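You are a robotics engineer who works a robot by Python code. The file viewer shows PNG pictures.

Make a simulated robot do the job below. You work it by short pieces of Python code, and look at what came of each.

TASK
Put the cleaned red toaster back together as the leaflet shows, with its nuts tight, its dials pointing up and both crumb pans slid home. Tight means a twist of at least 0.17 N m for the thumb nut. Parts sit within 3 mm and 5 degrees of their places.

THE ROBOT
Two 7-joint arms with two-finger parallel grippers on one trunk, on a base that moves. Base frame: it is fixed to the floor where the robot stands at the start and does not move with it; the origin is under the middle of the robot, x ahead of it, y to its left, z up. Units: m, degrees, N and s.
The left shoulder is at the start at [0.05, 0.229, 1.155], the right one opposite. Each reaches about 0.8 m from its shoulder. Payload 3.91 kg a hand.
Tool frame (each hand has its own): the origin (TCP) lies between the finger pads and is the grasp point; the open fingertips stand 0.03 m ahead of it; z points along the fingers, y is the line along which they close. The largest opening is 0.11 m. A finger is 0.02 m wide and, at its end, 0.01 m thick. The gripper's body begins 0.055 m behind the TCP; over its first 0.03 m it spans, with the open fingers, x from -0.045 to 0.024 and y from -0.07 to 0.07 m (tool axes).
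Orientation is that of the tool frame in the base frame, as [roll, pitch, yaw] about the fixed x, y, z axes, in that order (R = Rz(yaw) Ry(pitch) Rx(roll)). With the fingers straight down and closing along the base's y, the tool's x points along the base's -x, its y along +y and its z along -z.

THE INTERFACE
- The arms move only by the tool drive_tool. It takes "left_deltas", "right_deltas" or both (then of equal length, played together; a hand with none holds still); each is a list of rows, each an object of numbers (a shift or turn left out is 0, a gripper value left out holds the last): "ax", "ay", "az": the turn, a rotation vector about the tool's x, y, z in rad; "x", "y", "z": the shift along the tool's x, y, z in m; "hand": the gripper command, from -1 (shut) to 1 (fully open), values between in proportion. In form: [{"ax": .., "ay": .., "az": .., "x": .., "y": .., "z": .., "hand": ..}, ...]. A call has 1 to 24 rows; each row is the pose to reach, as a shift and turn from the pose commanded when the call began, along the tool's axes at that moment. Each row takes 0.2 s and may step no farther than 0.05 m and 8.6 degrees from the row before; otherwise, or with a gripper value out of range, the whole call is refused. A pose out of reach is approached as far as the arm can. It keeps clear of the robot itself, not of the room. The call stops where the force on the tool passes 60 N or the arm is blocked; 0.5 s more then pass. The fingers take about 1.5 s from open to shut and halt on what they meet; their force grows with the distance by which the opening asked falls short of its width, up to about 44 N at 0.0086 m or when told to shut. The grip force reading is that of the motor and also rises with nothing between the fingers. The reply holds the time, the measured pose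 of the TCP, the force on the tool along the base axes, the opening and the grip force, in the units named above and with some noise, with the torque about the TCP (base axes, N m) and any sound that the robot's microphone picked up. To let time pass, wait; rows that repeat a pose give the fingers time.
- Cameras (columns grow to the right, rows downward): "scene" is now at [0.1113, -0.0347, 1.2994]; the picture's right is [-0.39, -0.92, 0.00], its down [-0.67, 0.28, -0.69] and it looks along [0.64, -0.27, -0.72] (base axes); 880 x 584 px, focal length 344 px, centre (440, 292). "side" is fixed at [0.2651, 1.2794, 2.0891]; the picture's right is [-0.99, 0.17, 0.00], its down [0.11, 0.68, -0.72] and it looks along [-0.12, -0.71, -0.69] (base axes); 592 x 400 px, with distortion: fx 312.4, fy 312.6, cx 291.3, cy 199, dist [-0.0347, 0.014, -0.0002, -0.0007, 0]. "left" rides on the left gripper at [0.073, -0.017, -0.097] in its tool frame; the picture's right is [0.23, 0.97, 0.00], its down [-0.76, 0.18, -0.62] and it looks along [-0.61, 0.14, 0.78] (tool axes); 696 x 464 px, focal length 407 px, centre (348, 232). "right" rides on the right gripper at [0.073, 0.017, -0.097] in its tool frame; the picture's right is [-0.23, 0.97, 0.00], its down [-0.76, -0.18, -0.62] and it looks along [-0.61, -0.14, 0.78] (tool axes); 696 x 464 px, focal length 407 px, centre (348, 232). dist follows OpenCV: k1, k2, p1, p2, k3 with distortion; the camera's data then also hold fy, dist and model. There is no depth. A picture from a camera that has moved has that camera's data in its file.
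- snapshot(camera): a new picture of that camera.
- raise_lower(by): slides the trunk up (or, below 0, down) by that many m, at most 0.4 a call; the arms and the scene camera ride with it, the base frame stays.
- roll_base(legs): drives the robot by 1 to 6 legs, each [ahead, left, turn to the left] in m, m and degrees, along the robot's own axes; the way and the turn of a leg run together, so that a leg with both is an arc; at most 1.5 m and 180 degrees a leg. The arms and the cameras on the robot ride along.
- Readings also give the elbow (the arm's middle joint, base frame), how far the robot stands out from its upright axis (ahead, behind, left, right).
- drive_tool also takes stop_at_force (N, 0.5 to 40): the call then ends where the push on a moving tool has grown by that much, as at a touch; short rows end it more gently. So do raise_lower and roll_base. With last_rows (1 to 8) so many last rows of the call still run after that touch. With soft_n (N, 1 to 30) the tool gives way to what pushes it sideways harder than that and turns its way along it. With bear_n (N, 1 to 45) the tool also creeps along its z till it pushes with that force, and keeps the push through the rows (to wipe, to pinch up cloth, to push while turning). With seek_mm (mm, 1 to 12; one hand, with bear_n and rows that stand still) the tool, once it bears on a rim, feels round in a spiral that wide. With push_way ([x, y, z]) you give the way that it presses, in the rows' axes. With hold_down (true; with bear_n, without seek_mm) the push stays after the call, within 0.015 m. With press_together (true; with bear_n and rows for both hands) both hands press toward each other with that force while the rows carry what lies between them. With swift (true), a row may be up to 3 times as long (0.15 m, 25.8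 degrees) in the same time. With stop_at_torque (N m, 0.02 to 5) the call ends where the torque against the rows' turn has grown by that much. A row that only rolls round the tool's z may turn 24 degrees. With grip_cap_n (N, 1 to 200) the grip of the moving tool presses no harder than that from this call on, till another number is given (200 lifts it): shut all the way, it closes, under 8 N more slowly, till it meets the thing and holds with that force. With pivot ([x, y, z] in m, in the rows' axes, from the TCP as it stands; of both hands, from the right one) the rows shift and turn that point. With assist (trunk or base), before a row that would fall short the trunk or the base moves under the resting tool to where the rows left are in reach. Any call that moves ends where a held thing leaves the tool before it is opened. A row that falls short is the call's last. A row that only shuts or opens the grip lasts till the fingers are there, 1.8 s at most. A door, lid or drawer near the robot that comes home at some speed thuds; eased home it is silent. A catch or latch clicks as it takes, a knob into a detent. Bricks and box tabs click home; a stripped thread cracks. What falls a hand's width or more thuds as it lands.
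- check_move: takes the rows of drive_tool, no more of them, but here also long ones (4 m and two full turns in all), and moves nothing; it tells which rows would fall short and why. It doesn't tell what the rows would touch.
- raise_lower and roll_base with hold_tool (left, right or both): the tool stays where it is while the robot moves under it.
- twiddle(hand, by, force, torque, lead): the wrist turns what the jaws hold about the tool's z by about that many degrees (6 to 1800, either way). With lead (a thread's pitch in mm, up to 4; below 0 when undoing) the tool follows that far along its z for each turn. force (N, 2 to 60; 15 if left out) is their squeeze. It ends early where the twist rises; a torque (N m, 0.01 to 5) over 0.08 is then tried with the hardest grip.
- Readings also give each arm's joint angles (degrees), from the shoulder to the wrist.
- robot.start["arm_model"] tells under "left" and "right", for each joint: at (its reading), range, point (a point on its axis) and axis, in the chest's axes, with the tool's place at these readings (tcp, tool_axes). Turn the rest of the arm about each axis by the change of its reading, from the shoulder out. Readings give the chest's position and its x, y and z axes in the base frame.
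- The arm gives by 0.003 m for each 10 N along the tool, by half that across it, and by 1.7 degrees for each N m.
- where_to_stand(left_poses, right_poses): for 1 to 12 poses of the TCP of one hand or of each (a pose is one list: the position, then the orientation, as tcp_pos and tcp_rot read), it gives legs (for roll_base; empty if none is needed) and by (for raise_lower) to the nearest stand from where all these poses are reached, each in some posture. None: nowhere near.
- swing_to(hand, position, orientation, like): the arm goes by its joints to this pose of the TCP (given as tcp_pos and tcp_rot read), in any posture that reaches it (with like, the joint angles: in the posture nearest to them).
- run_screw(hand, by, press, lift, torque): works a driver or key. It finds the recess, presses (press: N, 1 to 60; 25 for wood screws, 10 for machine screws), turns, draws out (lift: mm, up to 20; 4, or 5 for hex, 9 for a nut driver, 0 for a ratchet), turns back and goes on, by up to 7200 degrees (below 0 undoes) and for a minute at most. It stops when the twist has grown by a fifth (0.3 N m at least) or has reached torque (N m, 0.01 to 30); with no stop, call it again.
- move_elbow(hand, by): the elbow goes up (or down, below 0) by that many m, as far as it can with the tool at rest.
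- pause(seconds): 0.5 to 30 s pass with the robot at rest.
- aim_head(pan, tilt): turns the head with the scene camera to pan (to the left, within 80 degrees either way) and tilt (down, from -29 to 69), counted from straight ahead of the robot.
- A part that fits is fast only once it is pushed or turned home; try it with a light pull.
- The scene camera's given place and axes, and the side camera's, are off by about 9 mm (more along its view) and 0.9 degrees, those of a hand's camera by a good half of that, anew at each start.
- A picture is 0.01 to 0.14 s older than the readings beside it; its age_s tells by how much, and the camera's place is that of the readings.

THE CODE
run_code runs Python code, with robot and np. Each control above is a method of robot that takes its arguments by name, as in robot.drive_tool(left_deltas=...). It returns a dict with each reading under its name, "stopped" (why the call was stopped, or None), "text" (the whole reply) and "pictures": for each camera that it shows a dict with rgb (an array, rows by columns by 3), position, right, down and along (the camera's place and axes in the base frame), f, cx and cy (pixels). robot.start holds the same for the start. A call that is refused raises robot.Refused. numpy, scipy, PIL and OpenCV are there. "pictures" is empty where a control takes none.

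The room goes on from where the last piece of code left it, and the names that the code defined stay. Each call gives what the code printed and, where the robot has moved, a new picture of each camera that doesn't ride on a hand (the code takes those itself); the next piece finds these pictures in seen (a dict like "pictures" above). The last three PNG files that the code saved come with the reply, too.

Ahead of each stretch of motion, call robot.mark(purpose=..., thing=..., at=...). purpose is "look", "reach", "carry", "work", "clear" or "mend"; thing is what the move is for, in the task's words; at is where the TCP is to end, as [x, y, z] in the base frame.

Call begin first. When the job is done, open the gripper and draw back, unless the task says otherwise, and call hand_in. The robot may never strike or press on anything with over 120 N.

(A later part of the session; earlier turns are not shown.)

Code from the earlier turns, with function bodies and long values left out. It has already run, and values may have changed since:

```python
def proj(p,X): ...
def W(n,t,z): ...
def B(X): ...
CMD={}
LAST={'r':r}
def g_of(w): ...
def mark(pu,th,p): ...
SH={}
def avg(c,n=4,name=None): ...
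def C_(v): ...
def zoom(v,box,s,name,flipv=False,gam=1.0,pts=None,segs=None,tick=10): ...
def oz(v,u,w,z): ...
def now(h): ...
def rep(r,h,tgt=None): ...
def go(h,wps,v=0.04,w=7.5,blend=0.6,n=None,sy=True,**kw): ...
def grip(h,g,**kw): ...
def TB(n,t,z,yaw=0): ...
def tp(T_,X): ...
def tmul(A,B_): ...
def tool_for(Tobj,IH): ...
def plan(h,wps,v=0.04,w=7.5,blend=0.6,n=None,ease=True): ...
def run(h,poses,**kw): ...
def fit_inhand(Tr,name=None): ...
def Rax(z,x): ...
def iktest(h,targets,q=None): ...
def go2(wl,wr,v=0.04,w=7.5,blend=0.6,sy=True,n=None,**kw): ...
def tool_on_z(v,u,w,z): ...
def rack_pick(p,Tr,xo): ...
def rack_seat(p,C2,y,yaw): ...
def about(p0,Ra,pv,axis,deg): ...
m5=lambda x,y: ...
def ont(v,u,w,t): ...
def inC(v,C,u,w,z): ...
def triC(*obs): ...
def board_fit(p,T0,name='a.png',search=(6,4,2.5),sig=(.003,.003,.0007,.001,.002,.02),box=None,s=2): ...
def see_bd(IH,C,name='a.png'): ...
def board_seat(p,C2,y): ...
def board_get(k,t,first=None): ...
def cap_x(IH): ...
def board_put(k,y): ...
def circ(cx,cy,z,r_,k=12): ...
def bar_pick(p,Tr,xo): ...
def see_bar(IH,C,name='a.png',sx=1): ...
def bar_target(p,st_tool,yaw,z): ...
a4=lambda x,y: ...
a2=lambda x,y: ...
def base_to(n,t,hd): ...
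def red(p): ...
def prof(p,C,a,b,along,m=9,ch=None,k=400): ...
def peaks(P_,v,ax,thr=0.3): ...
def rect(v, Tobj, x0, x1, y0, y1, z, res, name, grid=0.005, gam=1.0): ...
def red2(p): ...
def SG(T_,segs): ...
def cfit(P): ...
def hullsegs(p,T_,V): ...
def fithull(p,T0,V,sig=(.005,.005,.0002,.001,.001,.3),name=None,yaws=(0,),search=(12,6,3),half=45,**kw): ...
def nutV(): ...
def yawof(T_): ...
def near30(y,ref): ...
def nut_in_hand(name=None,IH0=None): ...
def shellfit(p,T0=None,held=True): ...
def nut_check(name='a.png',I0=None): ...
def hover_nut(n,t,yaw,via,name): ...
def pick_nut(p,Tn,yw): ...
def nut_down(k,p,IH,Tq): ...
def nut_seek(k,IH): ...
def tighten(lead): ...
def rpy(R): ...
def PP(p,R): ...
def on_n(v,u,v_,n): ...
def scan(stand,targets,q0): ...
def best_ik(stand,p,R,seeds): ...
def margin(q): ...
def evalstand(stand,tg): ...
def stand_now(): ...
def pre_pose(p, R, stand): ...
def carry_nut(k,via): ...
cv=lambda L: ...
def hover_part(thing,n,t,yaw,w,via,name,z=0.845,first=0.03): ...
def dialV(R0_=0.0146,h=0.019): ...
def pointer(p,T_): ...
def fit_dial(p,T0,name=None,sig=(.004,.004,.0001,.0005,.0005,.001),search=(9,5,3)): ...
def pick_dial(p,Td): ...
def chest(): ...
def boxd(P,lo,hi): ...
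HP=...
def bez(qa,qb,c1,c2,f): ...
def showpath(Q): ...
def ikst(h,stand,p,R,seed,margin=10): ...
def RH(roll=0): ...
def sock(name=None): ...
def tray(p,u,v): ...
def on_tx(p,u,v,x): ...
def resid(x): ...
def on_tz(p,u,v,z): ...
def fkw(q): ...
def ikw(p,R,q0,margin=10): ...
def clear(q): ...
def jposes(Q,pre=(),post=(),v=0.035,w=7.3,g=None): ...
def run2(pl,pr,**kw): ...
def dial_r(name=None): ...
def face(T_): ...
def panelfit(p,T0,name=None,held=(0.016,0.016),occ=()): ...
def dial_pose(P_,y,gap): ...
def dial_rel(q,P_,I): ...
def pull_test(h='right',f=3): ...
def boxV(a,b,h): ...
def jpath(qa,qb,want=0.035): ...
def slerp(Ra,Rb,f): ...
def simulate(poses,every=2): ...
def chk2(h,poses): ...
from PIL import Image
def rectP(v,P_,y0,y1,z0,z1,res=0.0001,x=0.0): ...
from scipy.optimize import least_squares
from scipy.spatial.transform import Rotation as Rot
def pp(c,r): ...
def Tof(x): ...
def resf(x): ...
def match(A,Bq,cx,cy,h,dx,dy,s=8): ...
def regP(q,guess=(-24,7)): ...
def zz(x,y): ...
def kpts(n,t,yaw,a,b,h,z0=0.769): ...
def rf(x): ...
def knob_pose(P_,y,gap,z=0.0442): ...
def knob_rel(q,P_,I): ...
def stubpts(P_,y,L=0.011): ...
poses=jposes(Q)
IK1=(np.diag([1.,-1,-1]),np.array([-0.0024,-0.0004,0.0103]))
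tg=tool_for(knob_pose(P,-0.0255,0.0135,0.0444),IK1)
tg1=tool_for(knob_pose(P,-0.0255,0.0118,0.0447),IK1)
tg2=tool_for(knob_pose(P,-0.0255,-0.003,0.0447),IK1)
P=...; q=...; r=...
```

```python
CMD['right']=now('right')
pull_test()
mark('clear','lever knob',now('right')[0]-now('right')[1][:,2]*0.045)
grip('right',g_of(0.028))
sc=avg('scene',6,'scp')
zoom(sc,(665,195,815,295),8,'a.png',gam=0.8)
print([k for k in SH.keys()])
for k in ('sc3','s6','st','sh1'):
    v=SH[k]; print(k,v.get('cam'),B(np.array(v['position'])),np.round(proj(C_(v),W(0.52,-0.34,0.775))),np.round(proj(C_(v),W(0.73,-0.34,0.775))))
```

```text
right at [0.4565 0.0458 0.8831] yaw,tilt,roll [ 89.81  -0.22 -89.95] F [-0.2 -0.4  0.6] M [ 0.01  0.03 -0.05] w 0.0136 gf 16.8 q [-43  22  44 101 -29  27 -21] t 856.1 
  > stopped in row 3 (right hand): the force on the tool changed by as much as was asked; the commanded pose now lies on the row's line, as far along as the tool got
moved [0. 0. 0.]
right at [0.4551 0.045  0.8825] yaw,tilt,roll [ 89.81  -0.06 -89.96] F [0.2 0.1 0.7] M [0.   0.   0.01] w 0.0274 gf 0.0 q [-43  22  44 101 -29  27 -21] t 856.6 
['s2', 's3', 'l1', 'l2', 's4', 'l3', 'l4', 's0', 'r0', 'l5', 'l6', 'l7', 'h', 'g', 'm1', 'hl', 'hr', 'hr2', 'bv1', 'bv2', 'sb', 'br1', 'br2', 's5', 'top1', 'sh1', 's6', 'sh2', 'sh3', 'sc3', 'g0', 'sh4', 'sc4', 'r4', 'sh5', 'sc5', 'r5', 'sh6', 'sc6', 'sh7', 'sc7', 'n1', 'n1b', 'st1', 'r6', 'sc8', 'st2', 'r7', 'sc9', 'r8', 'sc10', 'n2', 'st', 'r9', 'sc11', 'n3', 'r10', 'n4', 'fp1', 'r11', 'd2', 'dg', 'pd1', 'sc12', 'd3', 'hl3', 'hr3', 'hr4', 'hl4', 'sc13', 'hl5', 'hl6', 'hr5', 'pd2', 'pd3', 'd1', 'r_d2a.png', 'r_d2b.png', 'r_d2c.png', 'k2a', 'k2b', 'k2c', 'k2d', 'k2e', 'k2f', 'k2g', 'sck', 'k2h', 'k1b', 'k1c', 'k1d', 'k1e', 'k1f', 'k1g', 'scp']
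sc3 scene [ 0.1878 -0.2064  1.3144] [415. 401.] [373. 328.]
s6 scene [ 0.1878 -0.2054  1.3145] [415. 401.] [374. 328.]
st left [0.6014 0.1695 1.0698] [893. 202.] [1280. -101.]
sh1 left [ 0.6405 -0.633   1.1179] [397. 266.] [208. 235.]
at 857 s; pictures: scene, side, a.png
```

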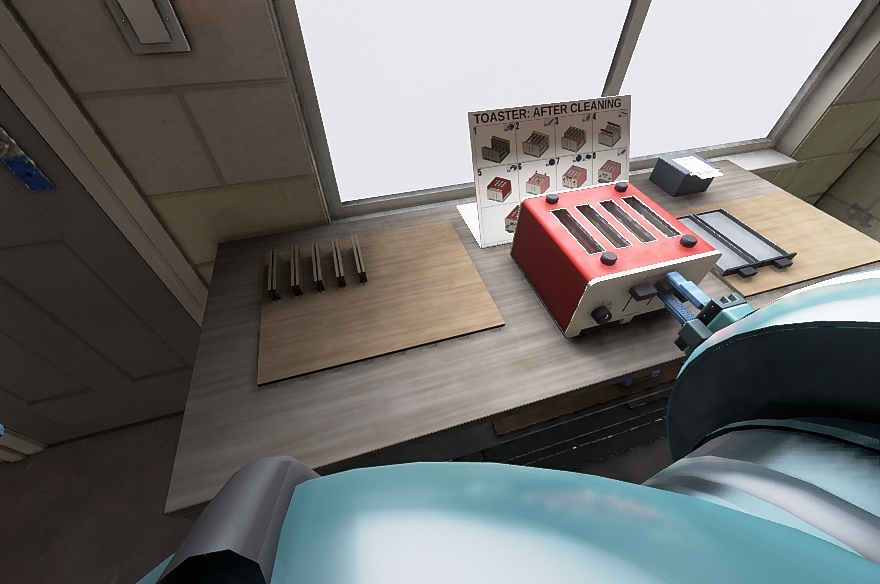

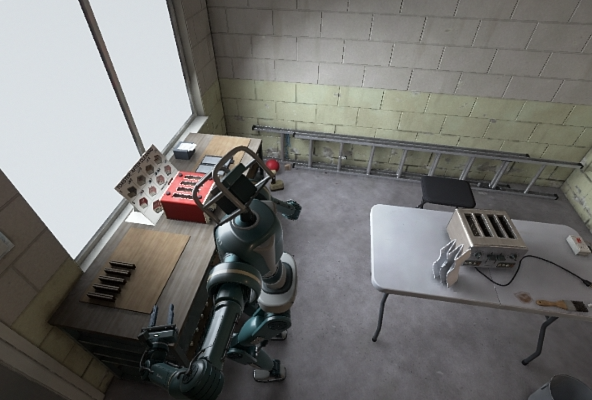

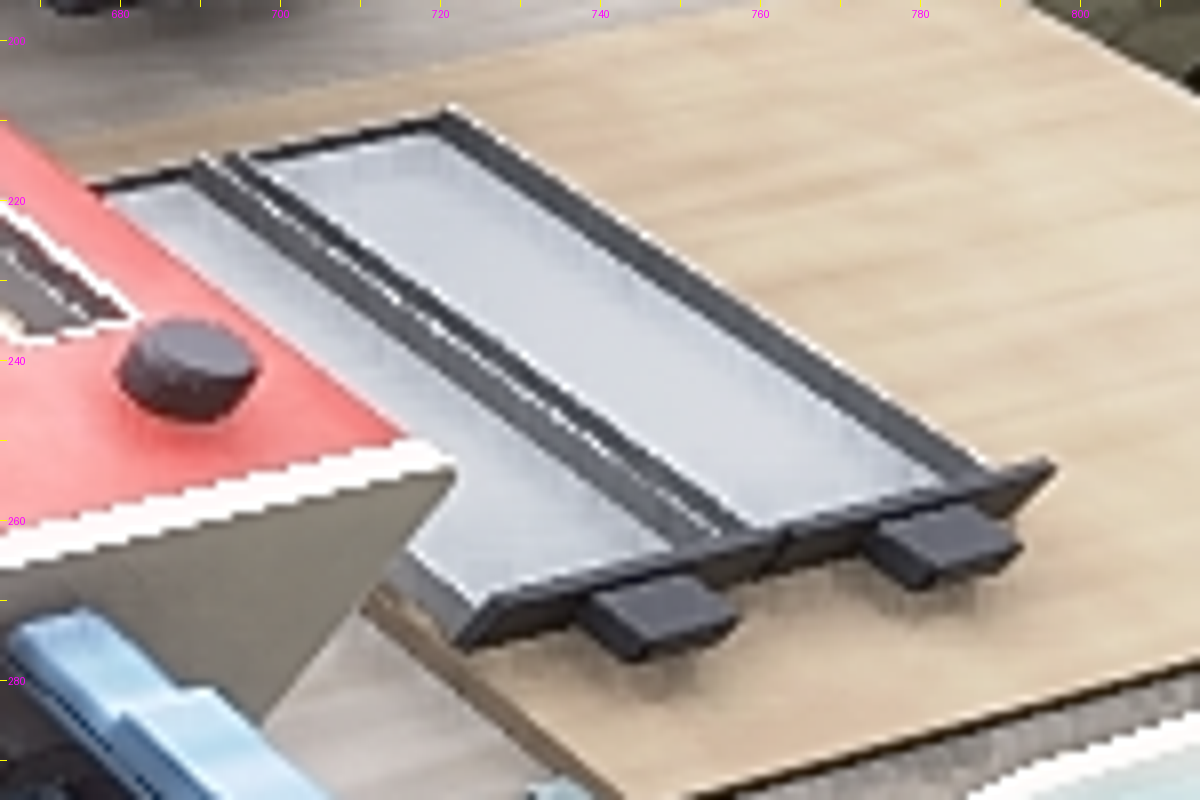

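```python
zoom(SH['sc3'],(330,310,470,425),9,'a.png',gam=0.8)
zoom(SH['sh1'],(150,170,450,350),4,'b.png',gam=0.8)
for k,v in SH.items():
    try:
        c=C_(v); u=proj(c,W(0.52,-0.34,0.775)); d=(W(0.52,-0.34,0.775)-np.array(c['position']))
        if d@np.array(c['along'])>0 and 0<u[0]<v['rgb'].shape[1] and 0<u[1]<v['rgb'].shape[0]: print(k,v.get('cam'),np.round(u),round(np.linalg.norm(d),2),np.round(B(np.array(c['position'])),2))
    except Exception as e: pass
```

```text
s2 scene [243. 265.] 0.92 [0.1  0.29 1.3 ]
s3 scene [622. 305.] 0.92 [0.19 0.33 1.31]
l1 left [122. 355.] 0.82 [0.52 0.37 1.19]
s4 scene [622. 306.] 0.92 [0.19 0.33 1.31]
s0 scene [603. 327.] 0.75 [0.12 0.01 1.3 ]
r0 right [ 58. 139.] 0.58 [ 0.28 -0.03  1.21]
sb scene [621. 308.] 0.93 [0.19 0.33 1.32]
s5 scene [622. 307.] 0.92 [0.19 0.33 1.32]
sh1 left [397. 266.] 0.47 [ 0.64 -0.63  1.12]
s6 scene [415. 401.] 0.65 [ 0.19 -0.2   1.32]
sh2 left [404. 338.] 0.41 [ 0.64 -0.65  1.02]
sh3 left [404. 338.] 0.41 [ 0.64 -0.65  1.02]
sc3 scene [415. 401.] 0.65 [ 0.19 -0.21  1.32]
g0 left [403. 326.] 0.42 [ 0.64 -0.65  1.04]
sh4 left [653. 190.] 0.62 [0.69 0.08 1.2 ]
sc4 scene [618. 307.] 0.92 [0.19 0.33 1.32]
sh5 left [663. 202.] 0.61 [0.69 0.09 1.18]
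sc5 scene [618. 307.] 0.92 [0.19 0.33 1.32]
sc6 scene [618. 307.] 0.92 [0.19 0.33 1.32]
sc7 scene [618. 307.] 0.92 [0.19 0.33 1.32]
sc8 scene [618. 308.] 0.92 [0.19 0.33 1.32]
sc9 scene [618. 307.] 0.92 [0.19 0.33 1.32]
sc10 scene [618. 307.] 0.92 [0.19 0.33 1.32]
sc11 scene [618. 307.] 0.92 [0.19 0.33 1.32]
sc12 scene [692. 307.] 1.02 [0.07 0.39 1.32]
hl3 left [363.  28.] 1.1 [0.61 0.74 0.97]
hl4 left [363.  27.] 1.1 [0.61 0.74 0.97]
hl5 left [362.  26.] 1.1 [0.6  0.74 0.97]
hl6 left [362.  26.] 1.1 [0.6  0.74 0.97]
pd2 right [586. 440.] 0.61 [0.3  0.22 0.89]
sck scene [775. 272.] 1.08 [0.2  0.54 1.31]
scp scene [775. 271.] 1.08 [0.2  0.54 1.31]
at 857 s; pictures: a.png, b.png
```

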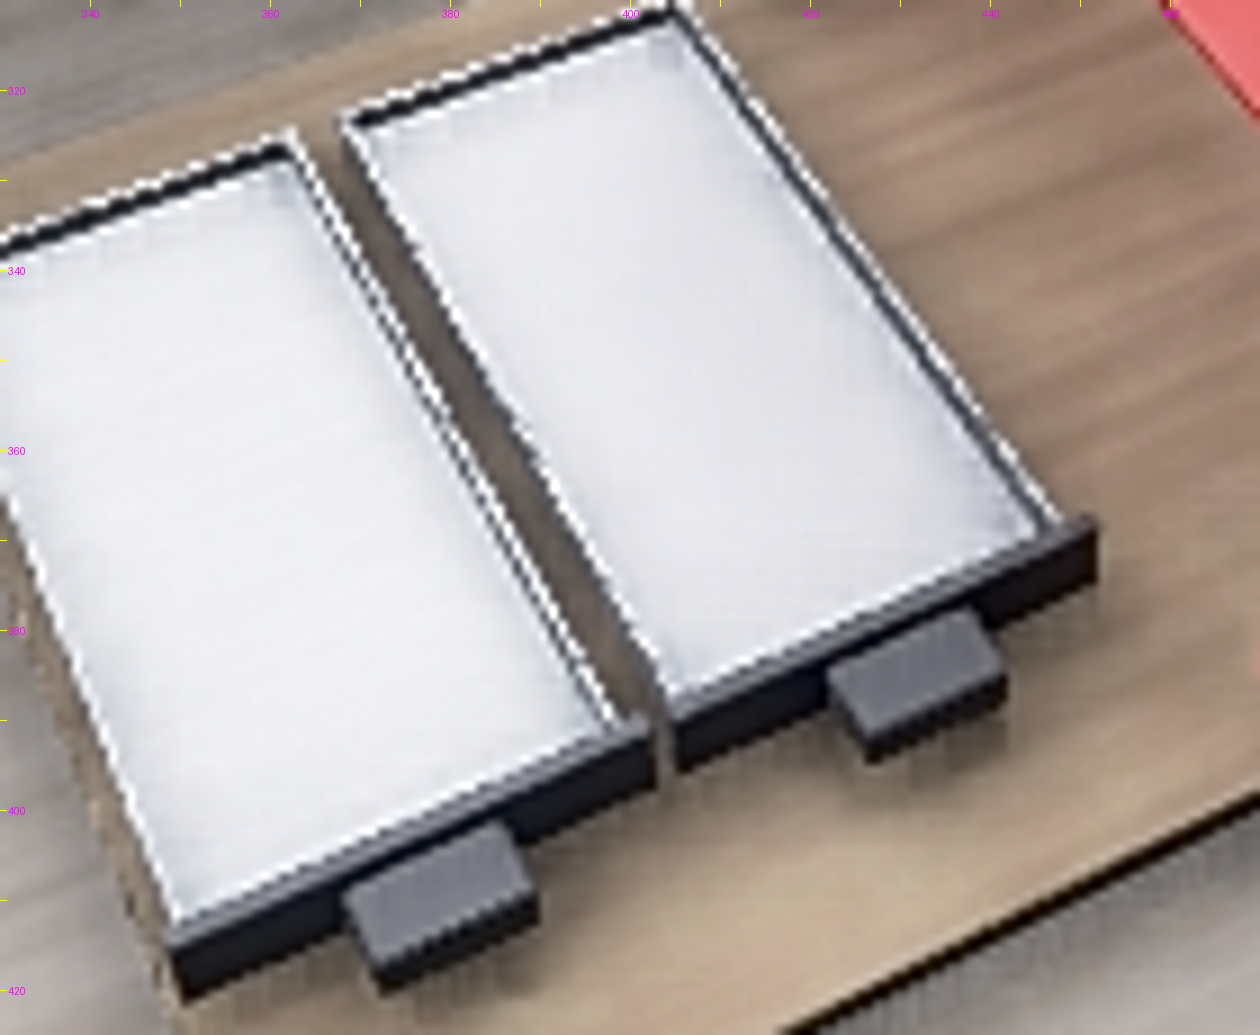

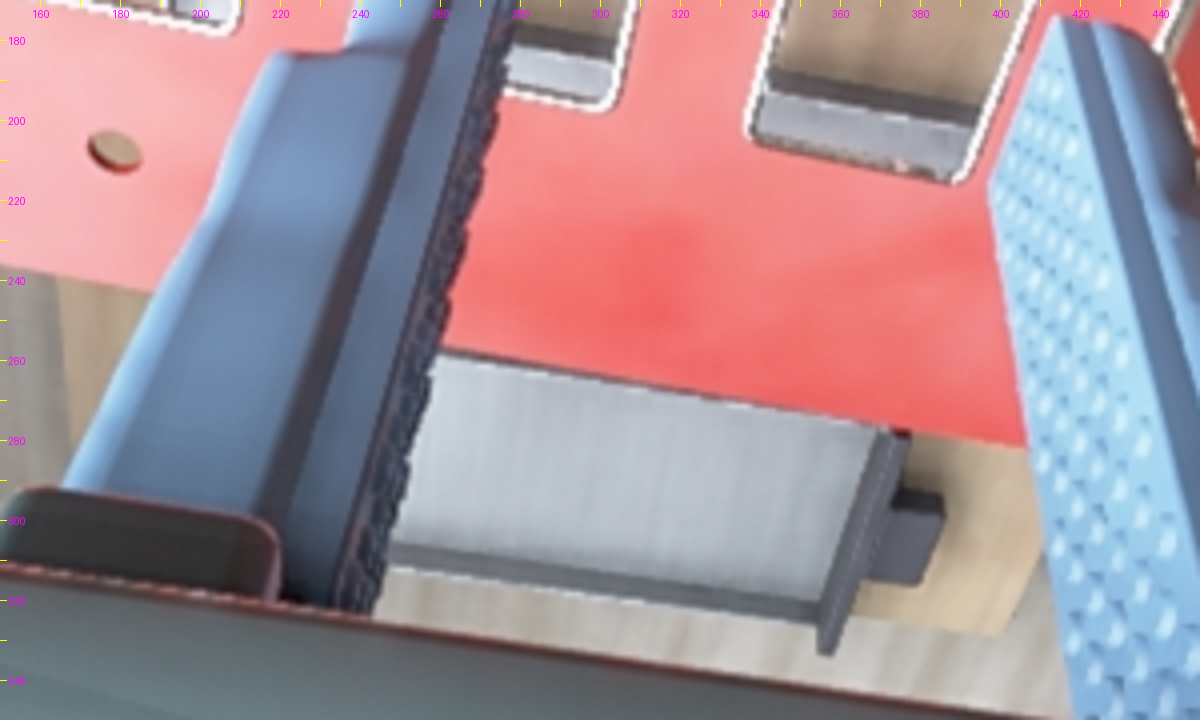

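```python
def z3(x,y): return np.array([330+x/9,310+y/9])
def zp(x,y): return np.array([665+x/8,195+y/8])
# pan frame: origin on the floor under the plate's front face centre, x toward the far end
def pv(nm,d):
    L,Wb,hb,Wf,hf,tf,Wt,Lt,z0,z1=d
    sy=1 if nm[-1]=='L' else -1; k=nm[:-1]
    return np.array({'ptf':(0,sy*Wf,hf),'pbf':(0,sy*Wf,0),'ptb':(tf,sy*Wf,hf),'tb':(0,sy*Wt,z1),'tf':(-Lt,sy*Wt,z1),'tbf':(-Lt,sy*Wt,z0),'far':(L,sy*Wb,hb),'near':(tf+0.004,sy*Wb,hb)}[k],float)
O=[('sc3',0,z3,{'ptfR':(1098,528),'pbfR':(1098,581),'ptbR':(1090,515),'ptfL':(674,716),'pbfL':(678,774),'ptbL':(665,698),'tbL':(828,675),'tbR':(970,611),'tfR':(1006,674),'tfL':(866,738),'tbfL':(870,766),'tbfR':(1008,704),'farL':(338,117),'farR':(686,-10)}),
('sc3',1,z3,{'ptfL':(172,948),'pbfL':(183,1004),'ptbL':(164,932),'ptfR':(652,728),'pbfR':(656,785),'ptbR':(644,714),'tbL':(343,902),'tbR':(499,826),'tfR':(537,890),'tfL':(380,963),'tbfL':(385,997),'tbfR':(540,922),'farR':(295,127)}),
('scp',0,zp,{'ptfR':(1058,466),'ptbR':(1043,455),'tbL':(868,527),'tbR':(968,504),'tfR':(1023,545),'tfL':(925,570),'tbfL':(912,592),'farR':(452,102),'farL':(228,150)}),
('scp',1,zp,{'ptfL':(510,606),'ptbL':(492,593),'pbfL':(466,652),'tbL':(590,598),'tbR':(688,575),'tfR':(741,614),'tfL':(645,641),'tbfL':(632,664),'farR':(205,152)})]
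CC={k:C_(SH[k]) for k in ('sc3','scp')}
def rf(x):
    o=[]
    for k,i,f,ob in O:
        T_=TB(x[3*i],x[3*i+1],0.769,x[3*i+2])
        for nm,u in ob.items(): o.append(proj(CC[k],tp(T_,pv(nm,x[6:16])))-f(*u)-(x[16:18] if k=='scp' else 0))
    return np.concatenate(o)
s=least_squares(rf,[0.53,-0.39,0,0.53,-0.29,0,0.2,0.045,0.012,0.05,0.018,0.004,0.015,0.02,0.005,0.012,0,0]); print(np.round(s.x,4)); print(np.round(np.abs(s.fun).max(),1),np.round(s.fun.std(),2))
PD=s.x[6:16]; PAN=[TB(s.x[0],s.x[1],0.769,s.x[2]),TB(s.x[3],s.x[4],0.769,s.x[5])]
zoom(SH['pd2'],(480,380,696,464),6,'a.png',gam=0.8)
```

```text
[ 0.541  -0.3808  0.1642  0.5402 -0.277   0.4496  0.2059  0.0472  0.0095  0.0494  0.0182  0.0052  0.0164  0.0183  0.0031  0.012   2.2398  0.5988]
1.1 0.37
at 857 s; pictures: a.png
```

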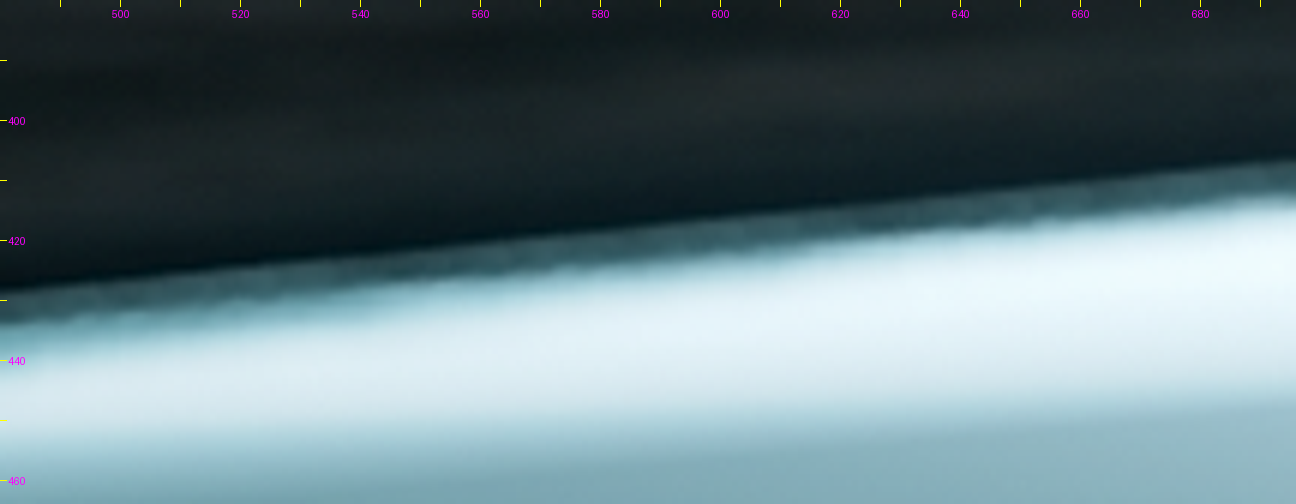

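```python
AL=50
def Rpan(al=AL):
    a=np.radians(al); z=np.array([np.sin(a),0,-np.cos(a)]); x=np.array([np.cos(a),0,np.sin(a)]); return np.stack([x,np.cross(z,x),z],1)
def grasp_in_pan(al=AL,gx=0.0015,gz=0.0015):
    R=Rpan(al); a=np.radians(al)
    tip=np.array([-gx-0.01*np.cos(a),0,gz+0.01*np.sin(a)])
    return (R,tip-0.03*R[:,2])
GP=grasp_in_pan(); print(GP)
def toolpan(Tp): 
    T_=tmul(Tp,GP); return T_[1],T_[0]
KEY={'pickR':TB(0.541,-0.3808,0.769,0),'pickL':TB(0.5402,-0.277,0.769,0),'midback':TB(0.26,-0.12,0.79,0),
 'startL':TB(0.265,0.131,0.776,0),'endL':TB(0.482,0.131,0.773,0),'startR':TB(0.265,0.0145,0.776,0),'endR':TB(0.482,0.0145,0.773,0)}
def pl(p,R): return [float(x) for x in p]+[float(x) for x in Rot.from_matrix(R).as_euler('xyz',degrees=True)]
w=robot.where_to_stand(right_poses=[pl(*toolpan(v)) for v in KEY.values()]); print(w['text'])
seed=np.array([-10,30,10,90,-20,-20,-90.])
res=[]
for n in (-0.16,-0.12,-0.08,-0.04,0.0):
  for t in (0.05,0.12,0.19,0.26,0.33):
    for hd in (-45,-30,-15,0):
        st=(n,t,hd,1.12); worst=0; qs=[]
        for k in ('pickR','startL'):
            p,R=toolpan(KEY[k]); o=ikst('right',st,B(p),R,seed); worst=max(worst,o[1]); qs.append((np.round(o[0]),round(o[2],3)))
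        if worst<1e-3: res.append((st,qs))
for x in res: print(x[0],x[1][0][0],x[1][1][0],x[1][1][1])
```

```text
(array([[ 0.6428,  0.    ,  0.766 ],
       [ 0.    , -1.    ,  0.    ],
       [ 0.766 ,  0.    , -0.6428]]), array([-0.0309,  0.    ,  0.0284]))
legs: [[-0.225, -0.45, 0.0]]
by: 0.0
(-0.16, 0.05, 0, 1.12) [  58.   49.  -71.   58.   61.  -25. -162.] [   3.  -13.  -54.  102.  -44.  -80. -133.] 0.163
(-0.12, 0.05, -15, 1.12) [  73.   31. -100.   50.   76.  -17. -162.] [   9.  -13.  -72.   98.  -36.  -84. -127.] 0.176
(-0.12, 0.05, 0, 1.12) [  40.   52.  -46.   71.   49.  -33. -162.] [  -4.  -12.  -57.  106.  -49.  -81. -133.] 0.152
(-0.08, 0.05, -15, 1.12) [  56.   38.  -67.   65.   52.  -31. -162.] [  -3.  -13.  -71.  103.  -46.  -81. -132.] 0.146
(-0.08, 0.05, 0, 1.12) [  25.   53.  -30.   82.   43.  -37. -162.] [ -11.  -12.  -60.  110.  -55.  -80. -132.] 0.147
(-0.08, 0.12, 0, 1.12) [  59.   66.  -84.   71.   70.  -15. -162.] [ -20.   -6.  -52.  122.  -52.  -74. -141.] 0.169
(-0.08, 0.19, 0, 1.12) [ 64.  65. -91.  55. -53.  16. -37.] [ -20.    6.  -46.  132.  -43.  -74. -141.] 0.179
(-0.04, 0.05, -30, 1.12) [  70.   22.  -94.   56.   66.  -22. -162.] [ -10.  -13.  -80.  103.  -47.  -76. -138.] 0.14
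(-0.04, 0.05, -15, 1.12) [  44.   42.  -53.   77.   44.  -36. -162.] [ -17.  -13.  -70.  107.  -57.  -75. -137.] 0.144
(-0.04, 0.05, 0, 1.12) [  15.   58.  -25.   91.   41.  -37. -156.] [ -22.  -13.  -62.  112.  -64.  -76. -133.] 0.152
(-0.04, 0.12, -15, 1.12) [  77.   48. -108.   66.   77.  -12. -162.] [ -23.   -6.  -61.  119.  -52.  -69. -146.] 0.129
(-0.04, 0.12, 0, 1.12) [  31.   70.  -50.   81.   61.  -22. -162.] [ -28.   -5.  -55.  125.  -59.  -70. -139.] 0.129
(0.0, 0.05, -30, 1.12) [  59.   29.  -75.   70.   51.  -31. -162.] [ -32.  -12.  -73.  107.  -61.  -62. -147.] 0.12
(0.0, 0.05, -15, 1.12) [  34.   45.  -43.   87.   41.  -40. -162.] [ -32.  -13.  -68.  110.  -67.  -66. -139.] 0.12
(0.0, 0.05, 0, 1.12) [   7.   67.  -25.  100.   35.  -33. -143.] [ -33.  -13.  -63.  114.  -72.  -70. -131.] 0.12
(0.0, 0.12, -15, 1.12) [  59.   56.  -80.   77.   62.  -21. -162.] [ -32.   -4.  -63.  123.  -59.  -65. -145.] 0.089
(0.0, 0.12, 0, 1.12) [   7.   72.  -26.   89.   56.  -23. -161.] [ -37.   -4.  -57.  126.  -67.  -66. -136.] 0.089
(0.0, 0.19, -15, 1.12) [  81.   53. -117.   62.  -36.   10.  -46.] [ -29.    7.  -57.  133.  -48.  -67. -147.] 0.106
at 857 s; pictures: scene, side
```

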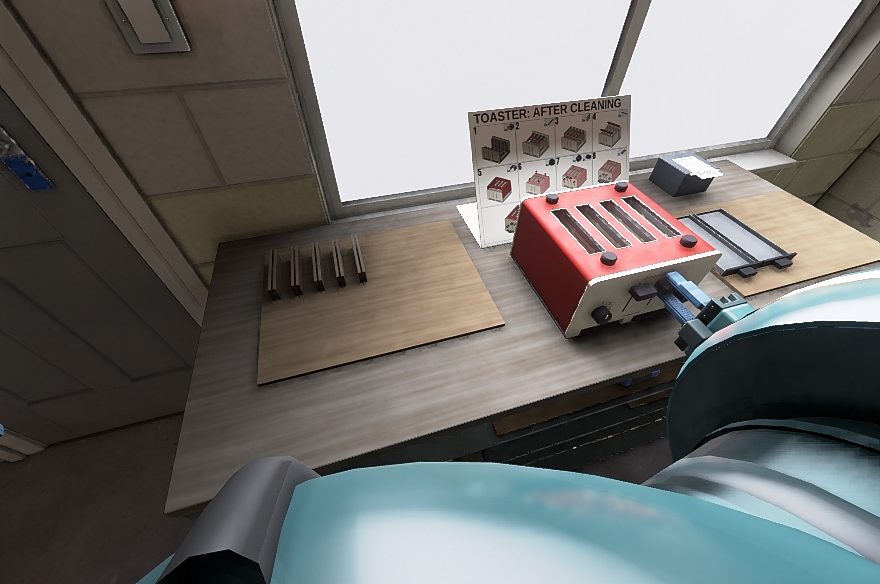

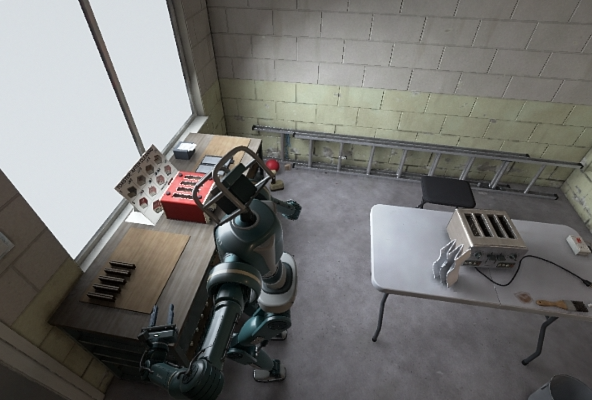

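```python
print(np.round(HP,3) if not isinstance(HP,dict) else HP)
def Rpan(al=45):
    a=np.radians(al); z=np.array([np.sin(a),0,-np.cos(a)]); x=-np.array([np.cos(a),0,np.sin(a)]); return np.stack([x,np.cross(z,x),z],1)
GP=grasp_in_pan(45)
w=robot.where_to_stand(right_poses=[pl(*toolpan(v)) for v in KEY.values()]); print(w['text'])
for st in [(-0.08,0.08,8,1.163),(-0.10,0.10,0,1.163),(-0.12,0.05,0,1.163),(-0.12,0.05,8,1.163),(-0.14,0.0,8,1.163),(-0.10,0.10,15,1.163)]:
    print(st); seed=np.array([20,40,-10,80,0,-20,0.])
    for k in KEY:
        p,R=toolpan(KEY[k]); o=ikst('right',st,B(p),R,seed); seed=o[0]; print('   ',k,np.round(o[0]),round(o[1],3),round(o[2],3),np.round(o[3],2))
# hand outline from the scene picture
v=SH['scp']; T_=(now('right')[1],now('right')[0])
zoom(SH['sc13'],(0,0,880,584),1,'b.png')
```

```text
Traceback (most recent call last):
  File "code214", line 1, in <module>
    print(np.round(HP,3) if not isinstance(HP,dict) else HP)
          ~~~~~~~~^^^^^^
ValueError: setting an array element with a sequence. The requested array has an inhomogeneous shape after 2 dimensions. The detected shape was (6, 2) + inhomogeneous part.
at 857 s; pictures: none, as the robot has not moved
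```

```python
print(HP)
def Rpan(al=45):
    a=np.radians(al); z=np.array([np.sin(a),0,-np.cos(a)]); x=-np.array([np.cos(a),0,np.sin(a)]); return np.stack([x,np.cross(z,x),z],1)
GP=grasp_in_pan(45)
w=robot.where_to_stand(right_poses=[pl(*toolpan(v)) for v in KEY.values()]); print(w['text'])
for st in [(-0.08,0.08,8,1.163),(-0.10,0.10,0,1.163),(-0.12,0.05,0,1.163),(-0.12,0.05,8,1.163),(-0.14,0.0,8,1.163),(-0.10,0.10,15,1.163)]:
    print(st); seed=np.array([20,40,-10,80,0,-20,0.])
    for k in KEY:
        p,R=toolpan(KEY[k]); o=ikst('right',st,B(p),R,seed); seed=o[0]; print('   ',k,np.round(o[0]),round(o[1],3),round(o[2],3),np.round(o[3],2))
```

```text
[((0, 0, 0.03), 0.025), ((0, 0, -0.02), 0.04), ((-0.01, 0.045, -0.075), 0.035), ((-0.01, -0.045, -0.075), 0.035), ((0.075, -0.017, -0.105), 0.03), ((0, 0, -0.14), 0.045)]
legs: [[-0.225, -0.45, 0.0]]
by: 0.0
(-0.08, 0.08, 8, 1.163)
    pickR [  7.  47.  -0.  77.  48. -43.  -2.] 0.0 0.467 [ 0.08 -0.36  0.96]
    pickL [  7.  37.  -3.  90.  28. -51.  13.] 0.0 0.428 [ 0.08 -0.32  0.92]
    midback [-35.  36. -24. 134. -32. -58.  63.] 0.042 0.262 [-0.1  -0.33  0.94]
    startL [-16.  -7. -50. 114. -51. -78.  49.] 0.0 0.18 [-0.08 -0.1   0.87]
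    endL [ 16. -10. -31.  86. -29. -71.  41.] 0.0 0.223 [ 0.09 -0.06  0.88]
    startR [-23.  12. -40. 131. -39. -75.  47.] 0.0 0.192 [-0.1  -0.2   0.87]
    endR [ 10.   4. -23. 101. -17. -70.  33.] 0.0 0.269 [ 0.07 -0.14  0.86]
(-0.1, 0.1, 0, 1.163)
    pickR [ 28.  36.  -7.  61.  46. -46. -16.] 0.0 0.449 [ 0.09 -0.31  0.95]
    pickL [ 23.  27.  -8.  76.  28. -52.   1.] 0.0 0.409 [ 0.08 -0.27  0.92]
    midback [-26.  28. -17. 134. -10. -60.  36.] 0.02 0.299 [-0.15 -0.27  0.91]
    startL [-14.  -9. -49. 112. -47. -74.  41.] 0.0 0.167 [-0.11 -0.07  0.87]
    endL [ 23. -13. -35.  76. -25. -66.  40.] 0.0 0.234 [ 0.08 -0.05  0.89]
    startR [-16.  11. -40. 128. -31. -74.  41.] 0.0 0.218 [-0.12 -0.18  0.86]
    endR [ 18.   2. -29.  91. -12. -67.  32.] 0.0 0.283 [ 0.06 -0.13  0.87]
(-0.12, 0.05, 0, 1.163)
    pickR [ 30.  31. -10.  63.  38. -47.  -9.] 0.0 0.436 [ 0.08 -0.34  0.94]
    pickL [ 27.  22. -12.  74.  21. -52.   6.] 0.0 0.395 [ 0.08 -0.29  0.91]
    midback [-22.  12. -20. 134. -15. -67.  24.] 0.002 0.275 [-0.17 -0.24  0.87]
    startL [ -5. -13. -53. 101. -46. -78.  48.] 0.0 0.148 [-0.08 -0.09  0.86]
    endL [ 37. -13. -50.  61. -16. -67.  56.] 0.0 0.279 [ 0.12 -0.09  0.93]
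    startR [  5.  15. -59. 120. -26. -86.  58.] 0.0 0.224 [-0.03 -0.24  0.86]
    endR [ 31.   5. -47.  81.  -7. -68.  49.] 0.0 0.33 [ 0.1  -0.19  0.91]
(-0.12, 0.05, 8, 1.163)
    pickR [ 17.  42.  -5.  71.  43. -45.  -1.] 0.0 0.458 [ 0.08 -0.36  0.95]
    pickL [ 17.  33.  -8.  82.  24. -52.  13.] 0.0 0.42 [ 0.08 -0.32  0.92]
    midback [-25.  24. -22. 134. -21. -67.  45.] 0.021 0.275 [-0.13 -0.3   0.9 ]
    startL [ -8. -12. -48. 106. -49. -79.  49.] 0.0 0.154 [-0.08 -0.1   0.86]
    endL [ 27. -12. -33.  72. -27. -68.  47.] 0.0 0.252 [ 0.1  -0.07  0.9 ]
    startR [-12.   9. -43. 124. -36. -79.  48.] 0.0 0.224 [-0.08 -0.21  0.86]
    endR [ 20.   4. -29.  90. -14. -70.  40.] 0.0 0.297 [ 0.08 -0.17  0.88]
(-0.14, 0.0, 8, 1.163)
    pickR [ 22.  37.  -8.  72.  34. -47.   4.] 0.0 0.442 [ 0.08 -0.39  0.94]
    pickL [ 22.  27. -11.  79.  17. -54.  16.] 0.0 0.403 [ 0.08 -0.34  0.91]
    midback [-20.  14. -26. 133. -23. -73.  37.] 0.0 0.265 [-0.13 -0.3   0.87]
    startL [  6. -13. -55.  94. -42. -85.  58.] 0.0 0.17 [-0.03 -0.13  0.87]
    endL [ 42. -13. -48.  54. -16. -67.  62.] 0.0 0.296 [ 0.14 -0.11  0.95]
    startR [  9.  12. -59. 115. -27. -91.  64.] 0.0 0.241 [ 0.01 -0.26  0.86]
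    endR [ 33.   6. -46.  79.  -8. -70.  55.] 0.0 0.34 [ 0.12 -0.21  0.91]
(-0.1, 0.1, 15, 1.163)
    pickR [ -3.  51.  11.  73.  56. -41.  -7.] 0.0 0.476 [ 0.08 -0.34  0.97]
    pickL [ -1.  41.   9.  88.  34. -49.  10.] 0.0 0.439 [ 0.08 -0.3   0.93]
    midback [-47.  39. -10. 134. -31. -50.  71.] 0.044 0.298 [-0.1  -0.34  0.98]
    startL [-19.  -5. -41. 120. -50. -76.  47.] 0.0 0.191 [-0.09 -0.09  0.87]
    endL [ 14.  -5. -23.  92. -27. -71.  39.] 0.0 0.241 [ 0.09 -0.05  0.87]
    startR [-26.  17. -33. 134. -37. -75.  52.] 0.004 0.218 [-0.08 -0.21  0.89]
    endR [  8.  16. -21. 105. -10. -71.  40.] 0.0 0.327 [ 0.09 -0.17  0.87]
at 857 s; pictures: scene, side
```

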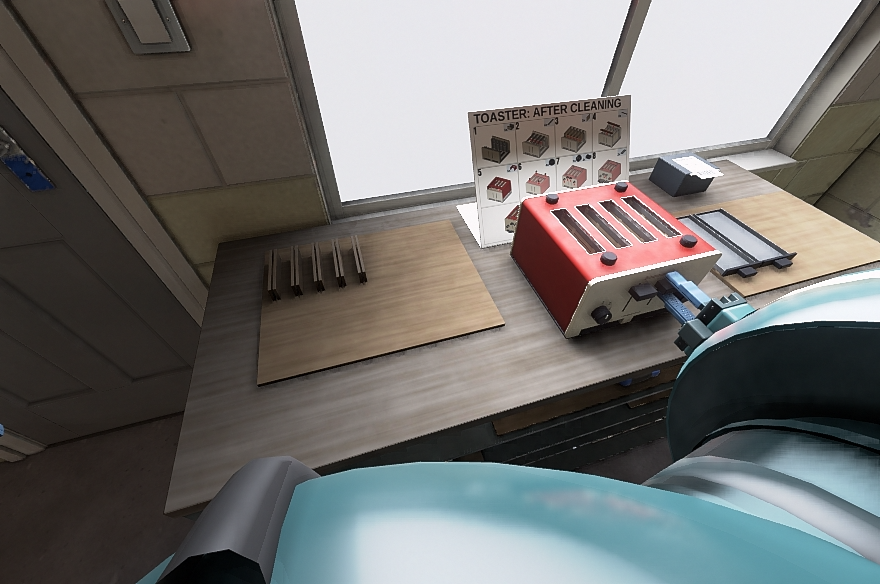

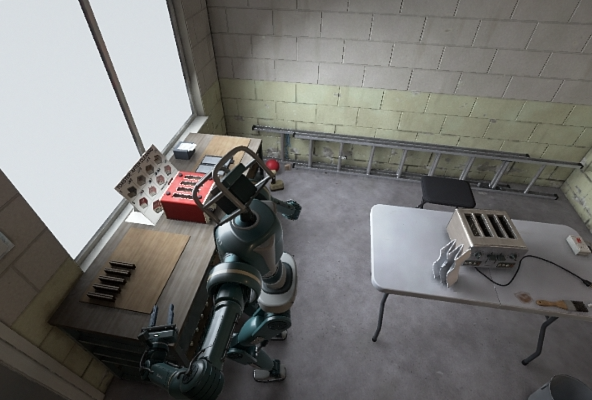

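```python
sd=seen['side']; sd['cam']='side'
for u,v_,z in [(372,207,0.74),(378,287,0.74),(378,342,0.0),(422,178,0.45),(421,203,0.45),(272,166,0.1),(255,127,0.2)]:
    try: print((u,v_),np.round(B(oz(sd,u,v_,z)),2))
    except Exception as e: print(e)
KEY['midback']=TB(0.268,-0.13,0.785,0)
for st in [(-0.17,0.08,0,1.163),(-0.17,0.10,8,1.163),(-0.18,0.06,4,1.163),(-0.16,0.13,8,1.163),(-0.20,0.05,8,1.163)]:
    print(st); seed=np.array([20,40,-10,80,0,-20,0.])
    for k in KEY:
        p,R=toolpan(KEY[k]); o=ikst('right',st,B(p),R,seed); seed=o[0]; print('   ',k,np.round(o[0]),round(o[1],3),round(o[2],3),np.round(o[3],2))
```

```text
'side'
'side'
'side'
'side'
'side'
'side'
'side'
(-0.17, 0.08, 0, 1.163)
    pickR [ 47.  25.  -2.  34.  38. -42. -29.] 0.0 0.447 [ 0.1  -0.28  0.98]
    pickL [ 38.  16.  -3.  54.  22. -48.  -9.] 0.0 0.402 [ 0.08 -0.24  0.94]
    midback [-15.   5.  -7. 127.  -4. -67.   9.] 0.0 0.253 [-0.18 -0.17  0.86]
    startL [ -1. -13. -45. 101. -40. -74.  41.] 0.0 0.156 [-0.11 -0.07  0.86]
    endL [ 42. -13. -44.  52. -13. -59.  51.] 0.0 0.299 [ 0.09 -0.07  0.95]
    startR [  7.  16. -49. 117. -20. -80.  52.] 0.0 0.279 [-0.07 -0.22  0.86]
    endR [ 36.   4. -41.  71.  -3. -61.  43.] 0.0 0.34 [ 0.07 -0.16  0.92]
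(-0.17, 0.1, 8, 1.163)
    pickR [ 35.  36.   2.  44.  46. -44. -27.] 0.0 0.463 [ 0.1  -0.28  0.97]
    pickL [ 28.  28.   1.  63.  28. -49.  -7.] 0.0 0.422 [ 0.08 -0.24  0.93]
    midback [-23.  12.   2. 131.   1. -64.  16.] 0.0 0.3 [-0.18 -0.2   0.88]
    startL [ -8. -12. -35. 109. -42. -72.  37.] 0.0 0.156 [-0.13 -0.05  0.86]
    endL [ 29. -12. -20.  68. -25. -61.  36.] 0.0 0.265 [ 0.06 -0.03  0.91]
    startR [-14.   4. -25. 124. -26. -71.  32.] 0.0 0.243 [-0.14 -0.14  0.86]
    endR [ 23.   2. -17.  83. -11. -63.  27.] 0.0 0.3 [ 0.05 -0.11  0.88]
(-0.18, 0.06, 4, 1.163)
    pickR [ 41.  28.  -3.  42.  39. -43. -22.] 0.0 0.448 [ 0.09 -0.3   0.97]
    pickL [ 35.  20.  -5.  58.  22. -48.  -3.] 0.0 0.408 [ 0.08 -0.26  0.94]
    midback [-15.   6.  -7. 127.  -7. -67.  14.] 0.0 0.258 [-0.18 -0.2   0.86]
    startL [  1. -13. -44.  99. -40. -76.  45.] 0.0 0.164 [-0.1  -0.08  0.86]
    endL [ 43. -13. -41.  50. -15. -59.  52.] 0.0 0.303 [ 0.09 -0.07  0.95]
    startR [  5.  14. -47. 116. -22. -81.  52.] 0.0 0.284 [-0.07 -0.22  0.86]
    endR [ 35.   4. -38.  71.  -6. -62.  43.] 0.0 0.339 [ 0.08 -0.16  0.92]
(-0.16, 0.13, 8, 1.163)
    pickR [ 36.  37.   6.  40.  48. -45. -34.] 0.0 0.468 [ 0.11 -0.25  0.98]
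    pickL [ 27.  29.   6.  62.  31. -50. -13.] 0.0 0.424 [ 0.08 -0.22  0.93]
    midback [-25.   4.  13. 132.   9. -63.   1.] 0.0 0.263 [-0.19 -0.13  0.88]
    startL [-15. -13. -30. 115. -42. -68.  31.] 0.0 0.15 [-0.15 -0.02  0.87]
    endL [ 24. -12. -15.  75. -25. -61.  29.] 0.0 0.247 [0.05 0.   0.9 ]
    startR [-20.   2. -18. 128. -23. -67.  25.] 0.0 0.237 [-0.16 -0.11  0.86]
    endR [ 19.   2. -11.  88. -10. -63.  21.] 0.0 0.289 [ 0.04 -0.08  0.88]
(-0.2, 0.05, 8, 1.163)
    pickR [ 41.  31.  -1.  41.  39. -43. -21.] 0.0 0.455 [ 0.09 -0.3   0.97]
    pickL [ 35.  23.  -3.  57.  22. -48.  -2.] 0.0 0.416 [ 0.08 -0.26  0.94]
    midback [-14.  10.  -7. 126.  -7. -68.  21.] 0.0 0.281 [-0.17 -0.23  0.86]
    startL [  4. -13. -41.  97. -40. -76.  46.] 0.0 0.171 [-0.09 -0.08  0.87]
    endL [ 44. -12. -34.  47. -18. -58.  51.] 0.0 0.31 [ 0.09 -0.06  0.96]
    startR [  4.  12. -41. 115. -23. -81.  50.] 0.0 0.294 [-0.07 -0.22  0.86]
    endR [ 35.   5. -33.  69.  -7. -62.  42.] 0.0 0.343 [ 0.07 -0.16  0.92]
at 857 s; pictures: none, as the robot has not moved
```

```python
sd=seen['side']
def ozs(u,v_,z):
    d=np.array(sd['along'])+np.array(sd['right'])*(u-sd['cx'])/sd['f']+np.array(sd['down'])*(v_-sd['cy'])/sd['f']; c=np.array(sd['position']); return B(c+d*(z-c[2])/d[2])
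for u,v_,z in [(372,207,0.74),(378,287,0.74),(378,342,0.0),(422,178,0.45),(421,203,0.45),(272,166,0.1),(255,127,0.2),(400,150,0.2)]: print((u,v_),np.round(ozs(u,v_,z),2))
ST=(-0.18,0.09,8.2)
def dry(keys,stand,pre=()):
    wps=list(pre)+[pre_pose(*toolpan(k),stand) for k in keys]
    return chk2('right',plan('right',wps,v=0.04,w=7.5))
p0,R0_=now('right'); CMD['right']=(p0,R0_); pa=p0-R0_[:,2]*0.05
up=lambda T_,d:(T_[0],T_[1]+np.array([0,0,d]))
dry([up(KEY['pickL'],0.05),KEY['pickL'],up(KEY['pickL'],0.02),KEY['midback'],KEY['startL'],KEY['endL']],ST,[(pa,R0_)])
dry([up(KEY['pickR'],0.05),KEY['pickR'],up(KEY['pickR'],0.02),KEY['midback'],KEY['startR'],KEY['endR']],ST,[(pa,R0_)])
print(B(pre_pose(*toolpan(up(KEY['pickL'],0.05)),ST)[0]))
```

```text
(372, 207) [-0.43 -0.11  0.74]
(378, 287) [-0.45  0.44  0.74]
(378, 342) [-0.59  0.38  0.  ]
(422, 178) [-0.89 -0.82  0.45]
(421, 203) [-0.84 -0.52  0.45]
(272, 166) [ 0.46 -1.2   0.1 ]
(255, 127) [ 0.78 -1.75  0.2 ]
(400, 150) [-0.83 -1.57  0.2 ]
check: every row is in reach
check: every row is in reach
[0.7747 0.19   0.8488]
at 857 s; pictures: scene, side
```

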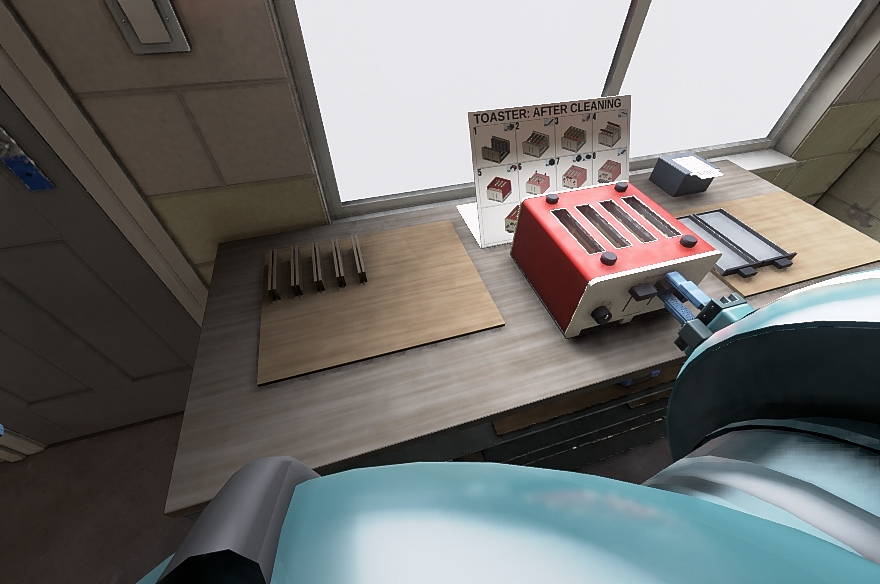

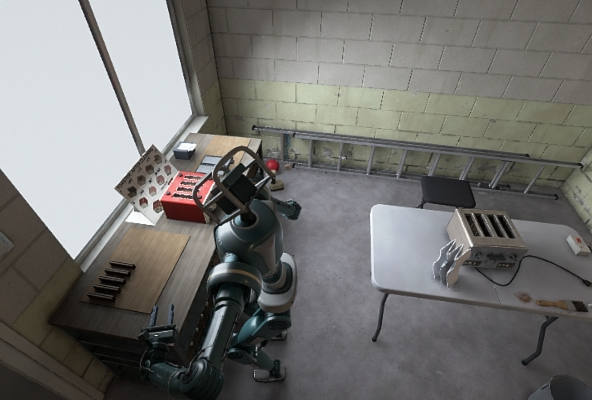

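```python
print(LAST['r']['stands out'], LAST['r']['trunk travel left (down, up)'], LAST['r']['chest position'])
zoom2=Image.fromarray(np.asarray(sd['rgb']).astype(np.uint8)).crop((190,130,440,400)).resize((1000,1080),Image.BICUBIC); zoom2.save('a.png')
def dry(keys,stand,dz,pre=()):
    wps=list(pre)
    for k in keys:
        p,R=pre_pose(*toolpan(k),stand); wps.append((p-np.array([0,0,dz]),R))
    return chk2('right',plan('right',wps,v=0.04,w=7.5))
for ST,dz in [((-0.07,0.08,8.2),0.0),((-0.07,0.08,8.2),0.08),((-0.07,0.13,8.2),0.08),((-0.06,0.18,8.2),0.06)]:
    print(ST,dz)
    dry([up(KEY['pickL'],0.05),KEY['pickL'],up(KEY['pickL'],0.02),KEY['midback'],KEY['startL'],KEY['endL']],ST,dz,[(pa,R0_)])
    dry([up(KEY['pickR'],0.05),KEY['pickR'],up(KEY['pickR'],0.02),KEY['midback'],KEY['startR'],KEY['endR']],ST,dz,[(pa,R0_)])
    seed=np.array([20,40,-10,80,0,-20,0.])
    for k in KEY:
        p,R=toolpan(KEY[k]); o=ikst('right',ST+(1.163+dz,),B(p),R,seed); seed=o[0]; print('   ',k,np.round(o[0]),round(o[1],3),round(o[2],3),np.round(o[3],2))
```

```text
[0.361, 0.295, 0.595, 0.644] [-0.384, 0.119] [0.2663, 0.4988, 1.1628]
(-0.07, 0.08, 8.2) 0.0
check: right hand would fall short: row 17 (row 17: the arm would meet the robot's body; short by 0.026 m and 0.0 degrees; another posture of the arm reaches the last pose; with assist the robot looks for a place from which the rows are in reach)
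check: right hand would fall short: row 19 (row 19: the arm would meet the robot's body; short by 0.03 m and 0.0 degrees; another posture of the arm reaches the last pose; with assist the robot looks for a place from which the rows are in reach)
    pickR [  4.  48.   1.  80.  49. -43.  -0.] 0.0 0.469 [ 0.08 -0.36  0.96]
    pickL [  5.  38.  -2.  92.  28. -51.  14.] 0.0 0.429 [ 0.08 -0.32  0.92]
    midback [-38.  38. -21. 134. -31. -55.  65.] 0.039 0.271 [-0.1  -0.34  0.96]
    startL [-19.  -7. -51. 115. -54. -77.  49.] 0.0 0.178 [-0.08 -0.1   0.87]
    endL [ 14. -11. -31.  88. -31. -71.  41.] 0.0 0.214 [ 0.09 -0.06  0.87]
    startR [-24.  13. -42. 132. -41. -75.  49.] 0.0 0.183 [-0.09 -0.21  0.88]
    endR [  8.   4. -24. 103. -17. -71.  34.] 0.0 0.268 [ 0.08 -0.14  0.86]
(-0.07, 0.08, 8.2) 0.08
check: right hand would fall short: row 17, 19 (row 17: the arm would meet the robot's body; short by 0.039 m and 0.0 degrees; another posture of the arm reaches the last pose; with assist the robot looks for a place from which the rows are in reach)
check: right hand would fall short: row 19 (row 19: the arm would meet the robot's body; short by 0.039 m and 0.0 degrees; another posture of the arm reaches the last pose; with assist the robot looks for a place from which the rows are in reach)
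    pickR [  8.  43.  -5.  65.  52. -31. -10.] 0.0 0.45 [ 0.09 -0.34  1.02]
    pickL [  5.  30.  -2.  79.  26. -40.   6.] 0.0 0.397 [ 0.08 -0.29  0.98]
    midback [-44.   3.  -1. 127. -11. -39.  18.] 0.0 0.273 [-0.19 -0.19  1.01]
    startL [-26. -13. -39. 102. -60. -57.  53.] 0.0 0.162 [-0.12 -0.08  0.97]
    endL [ 12. -13. -27.  74. -37. -56.  46.] 0.0 0.199 [ 0.08 -0.05  0.95]
    startR [-28.   9. -36. 117. -44. -59.  54.] 0.0 0.183 [-0.11 -0.2   0.96]
    endR [  6.   4. -24.  90. -21. -57.  40.] 0.0 0.262 [ 0.06 -0.15  0.94]
(-0.07, 0.13, 8.2) 0.08
check: right hand would fall short: row 18, 19 (row 18: the arm would meet the robot's body; short by 0.026 m and 0.0 degrees; another posture of the arm reaches the last pose; with assist the robot looks for a place from which the rows are in reach)
check: right hand would fall short: row 19, 20 (row 19: the arm would meet the robot's body; short by 0.023 m and 0.0 degrees; another posture of the arm reaches the last pose; with assist the robot looks for a place from which the rows are in reach)
    pickR [ 11.  42.   2.  55.  63. -34. -30.] 0.0 0.451 [ 0.11 -0.29  1.02]
    pickL [  6.  30.   6.  73.  35. -40.  -8.] 0.0 0.399 [ 0.08 -0.24  0.98]
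    midback [-44.  -3.  13. 126.  11. -38.  -6.] 0.0 0.268 [-0.19 -0.11  1.01]
    startL [-33. -13. -31. 109. -56. -49.  44.] 0.0 0.171 [-0.15 -0.03  0.98]
    endL [  6. -12. -18.  82. -34. -53.  35.] 0.0 0.188 [ 0.05 -0.01  0.95]
    startR [-34.  12. -26. 122. -38. -52.  49.] 0.0 0.206 [-0.14 -0.17  0.98]
    endR [  3.  10. -21.  94. -15. -55.  37.] 0.0 0.291 [ 0.06 -0.13  0.94]
(-0.06, 0.18, 8.2) 0.06
check: right hand would fall short: row 19 (row 19: the arm would meet the robot's body; short by 0.078 m and 0.0 degrees; another posture of the arm reaches the last pose; with assist the robot looks for a place from which the rows are in reach)
check: every row is in reach
    pickR [ 13.  41.  14.  49.  65. -42. -43.] 0.0 0.455 [ 0.12 -0.24  1.  ]
    pickL [  5.  31.  16.  73.  42. -44. -20.] 0.0 0.404 [ 0.09 -0.2   0.96]
    midback [-46.  -2.  24. 129.  28. -41. -17.] 0.0 0.277 [-0.19 -0.07  0.99]
    startL [-41. -13. -25. 120. -48. -44.  32.] 0.0 0.168 [-0.17  0.01  0.99]
    endL [  1. -11. -12.  94. -28. -55.  24.] 0.0 0.179 [0.04 0.03 0.92]
    startR [-45.   2. -10. 129. -24. -42.  26.] 0.0 0.231 [-0.18 -0.08  0.99]
    endR [ -3.   5.  -7. 102.  -9. -55.  19.] 0.0 0.261 [ 0.03 -0.07  0.91]
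at 857 s; pictures: scene, side, a.png
```

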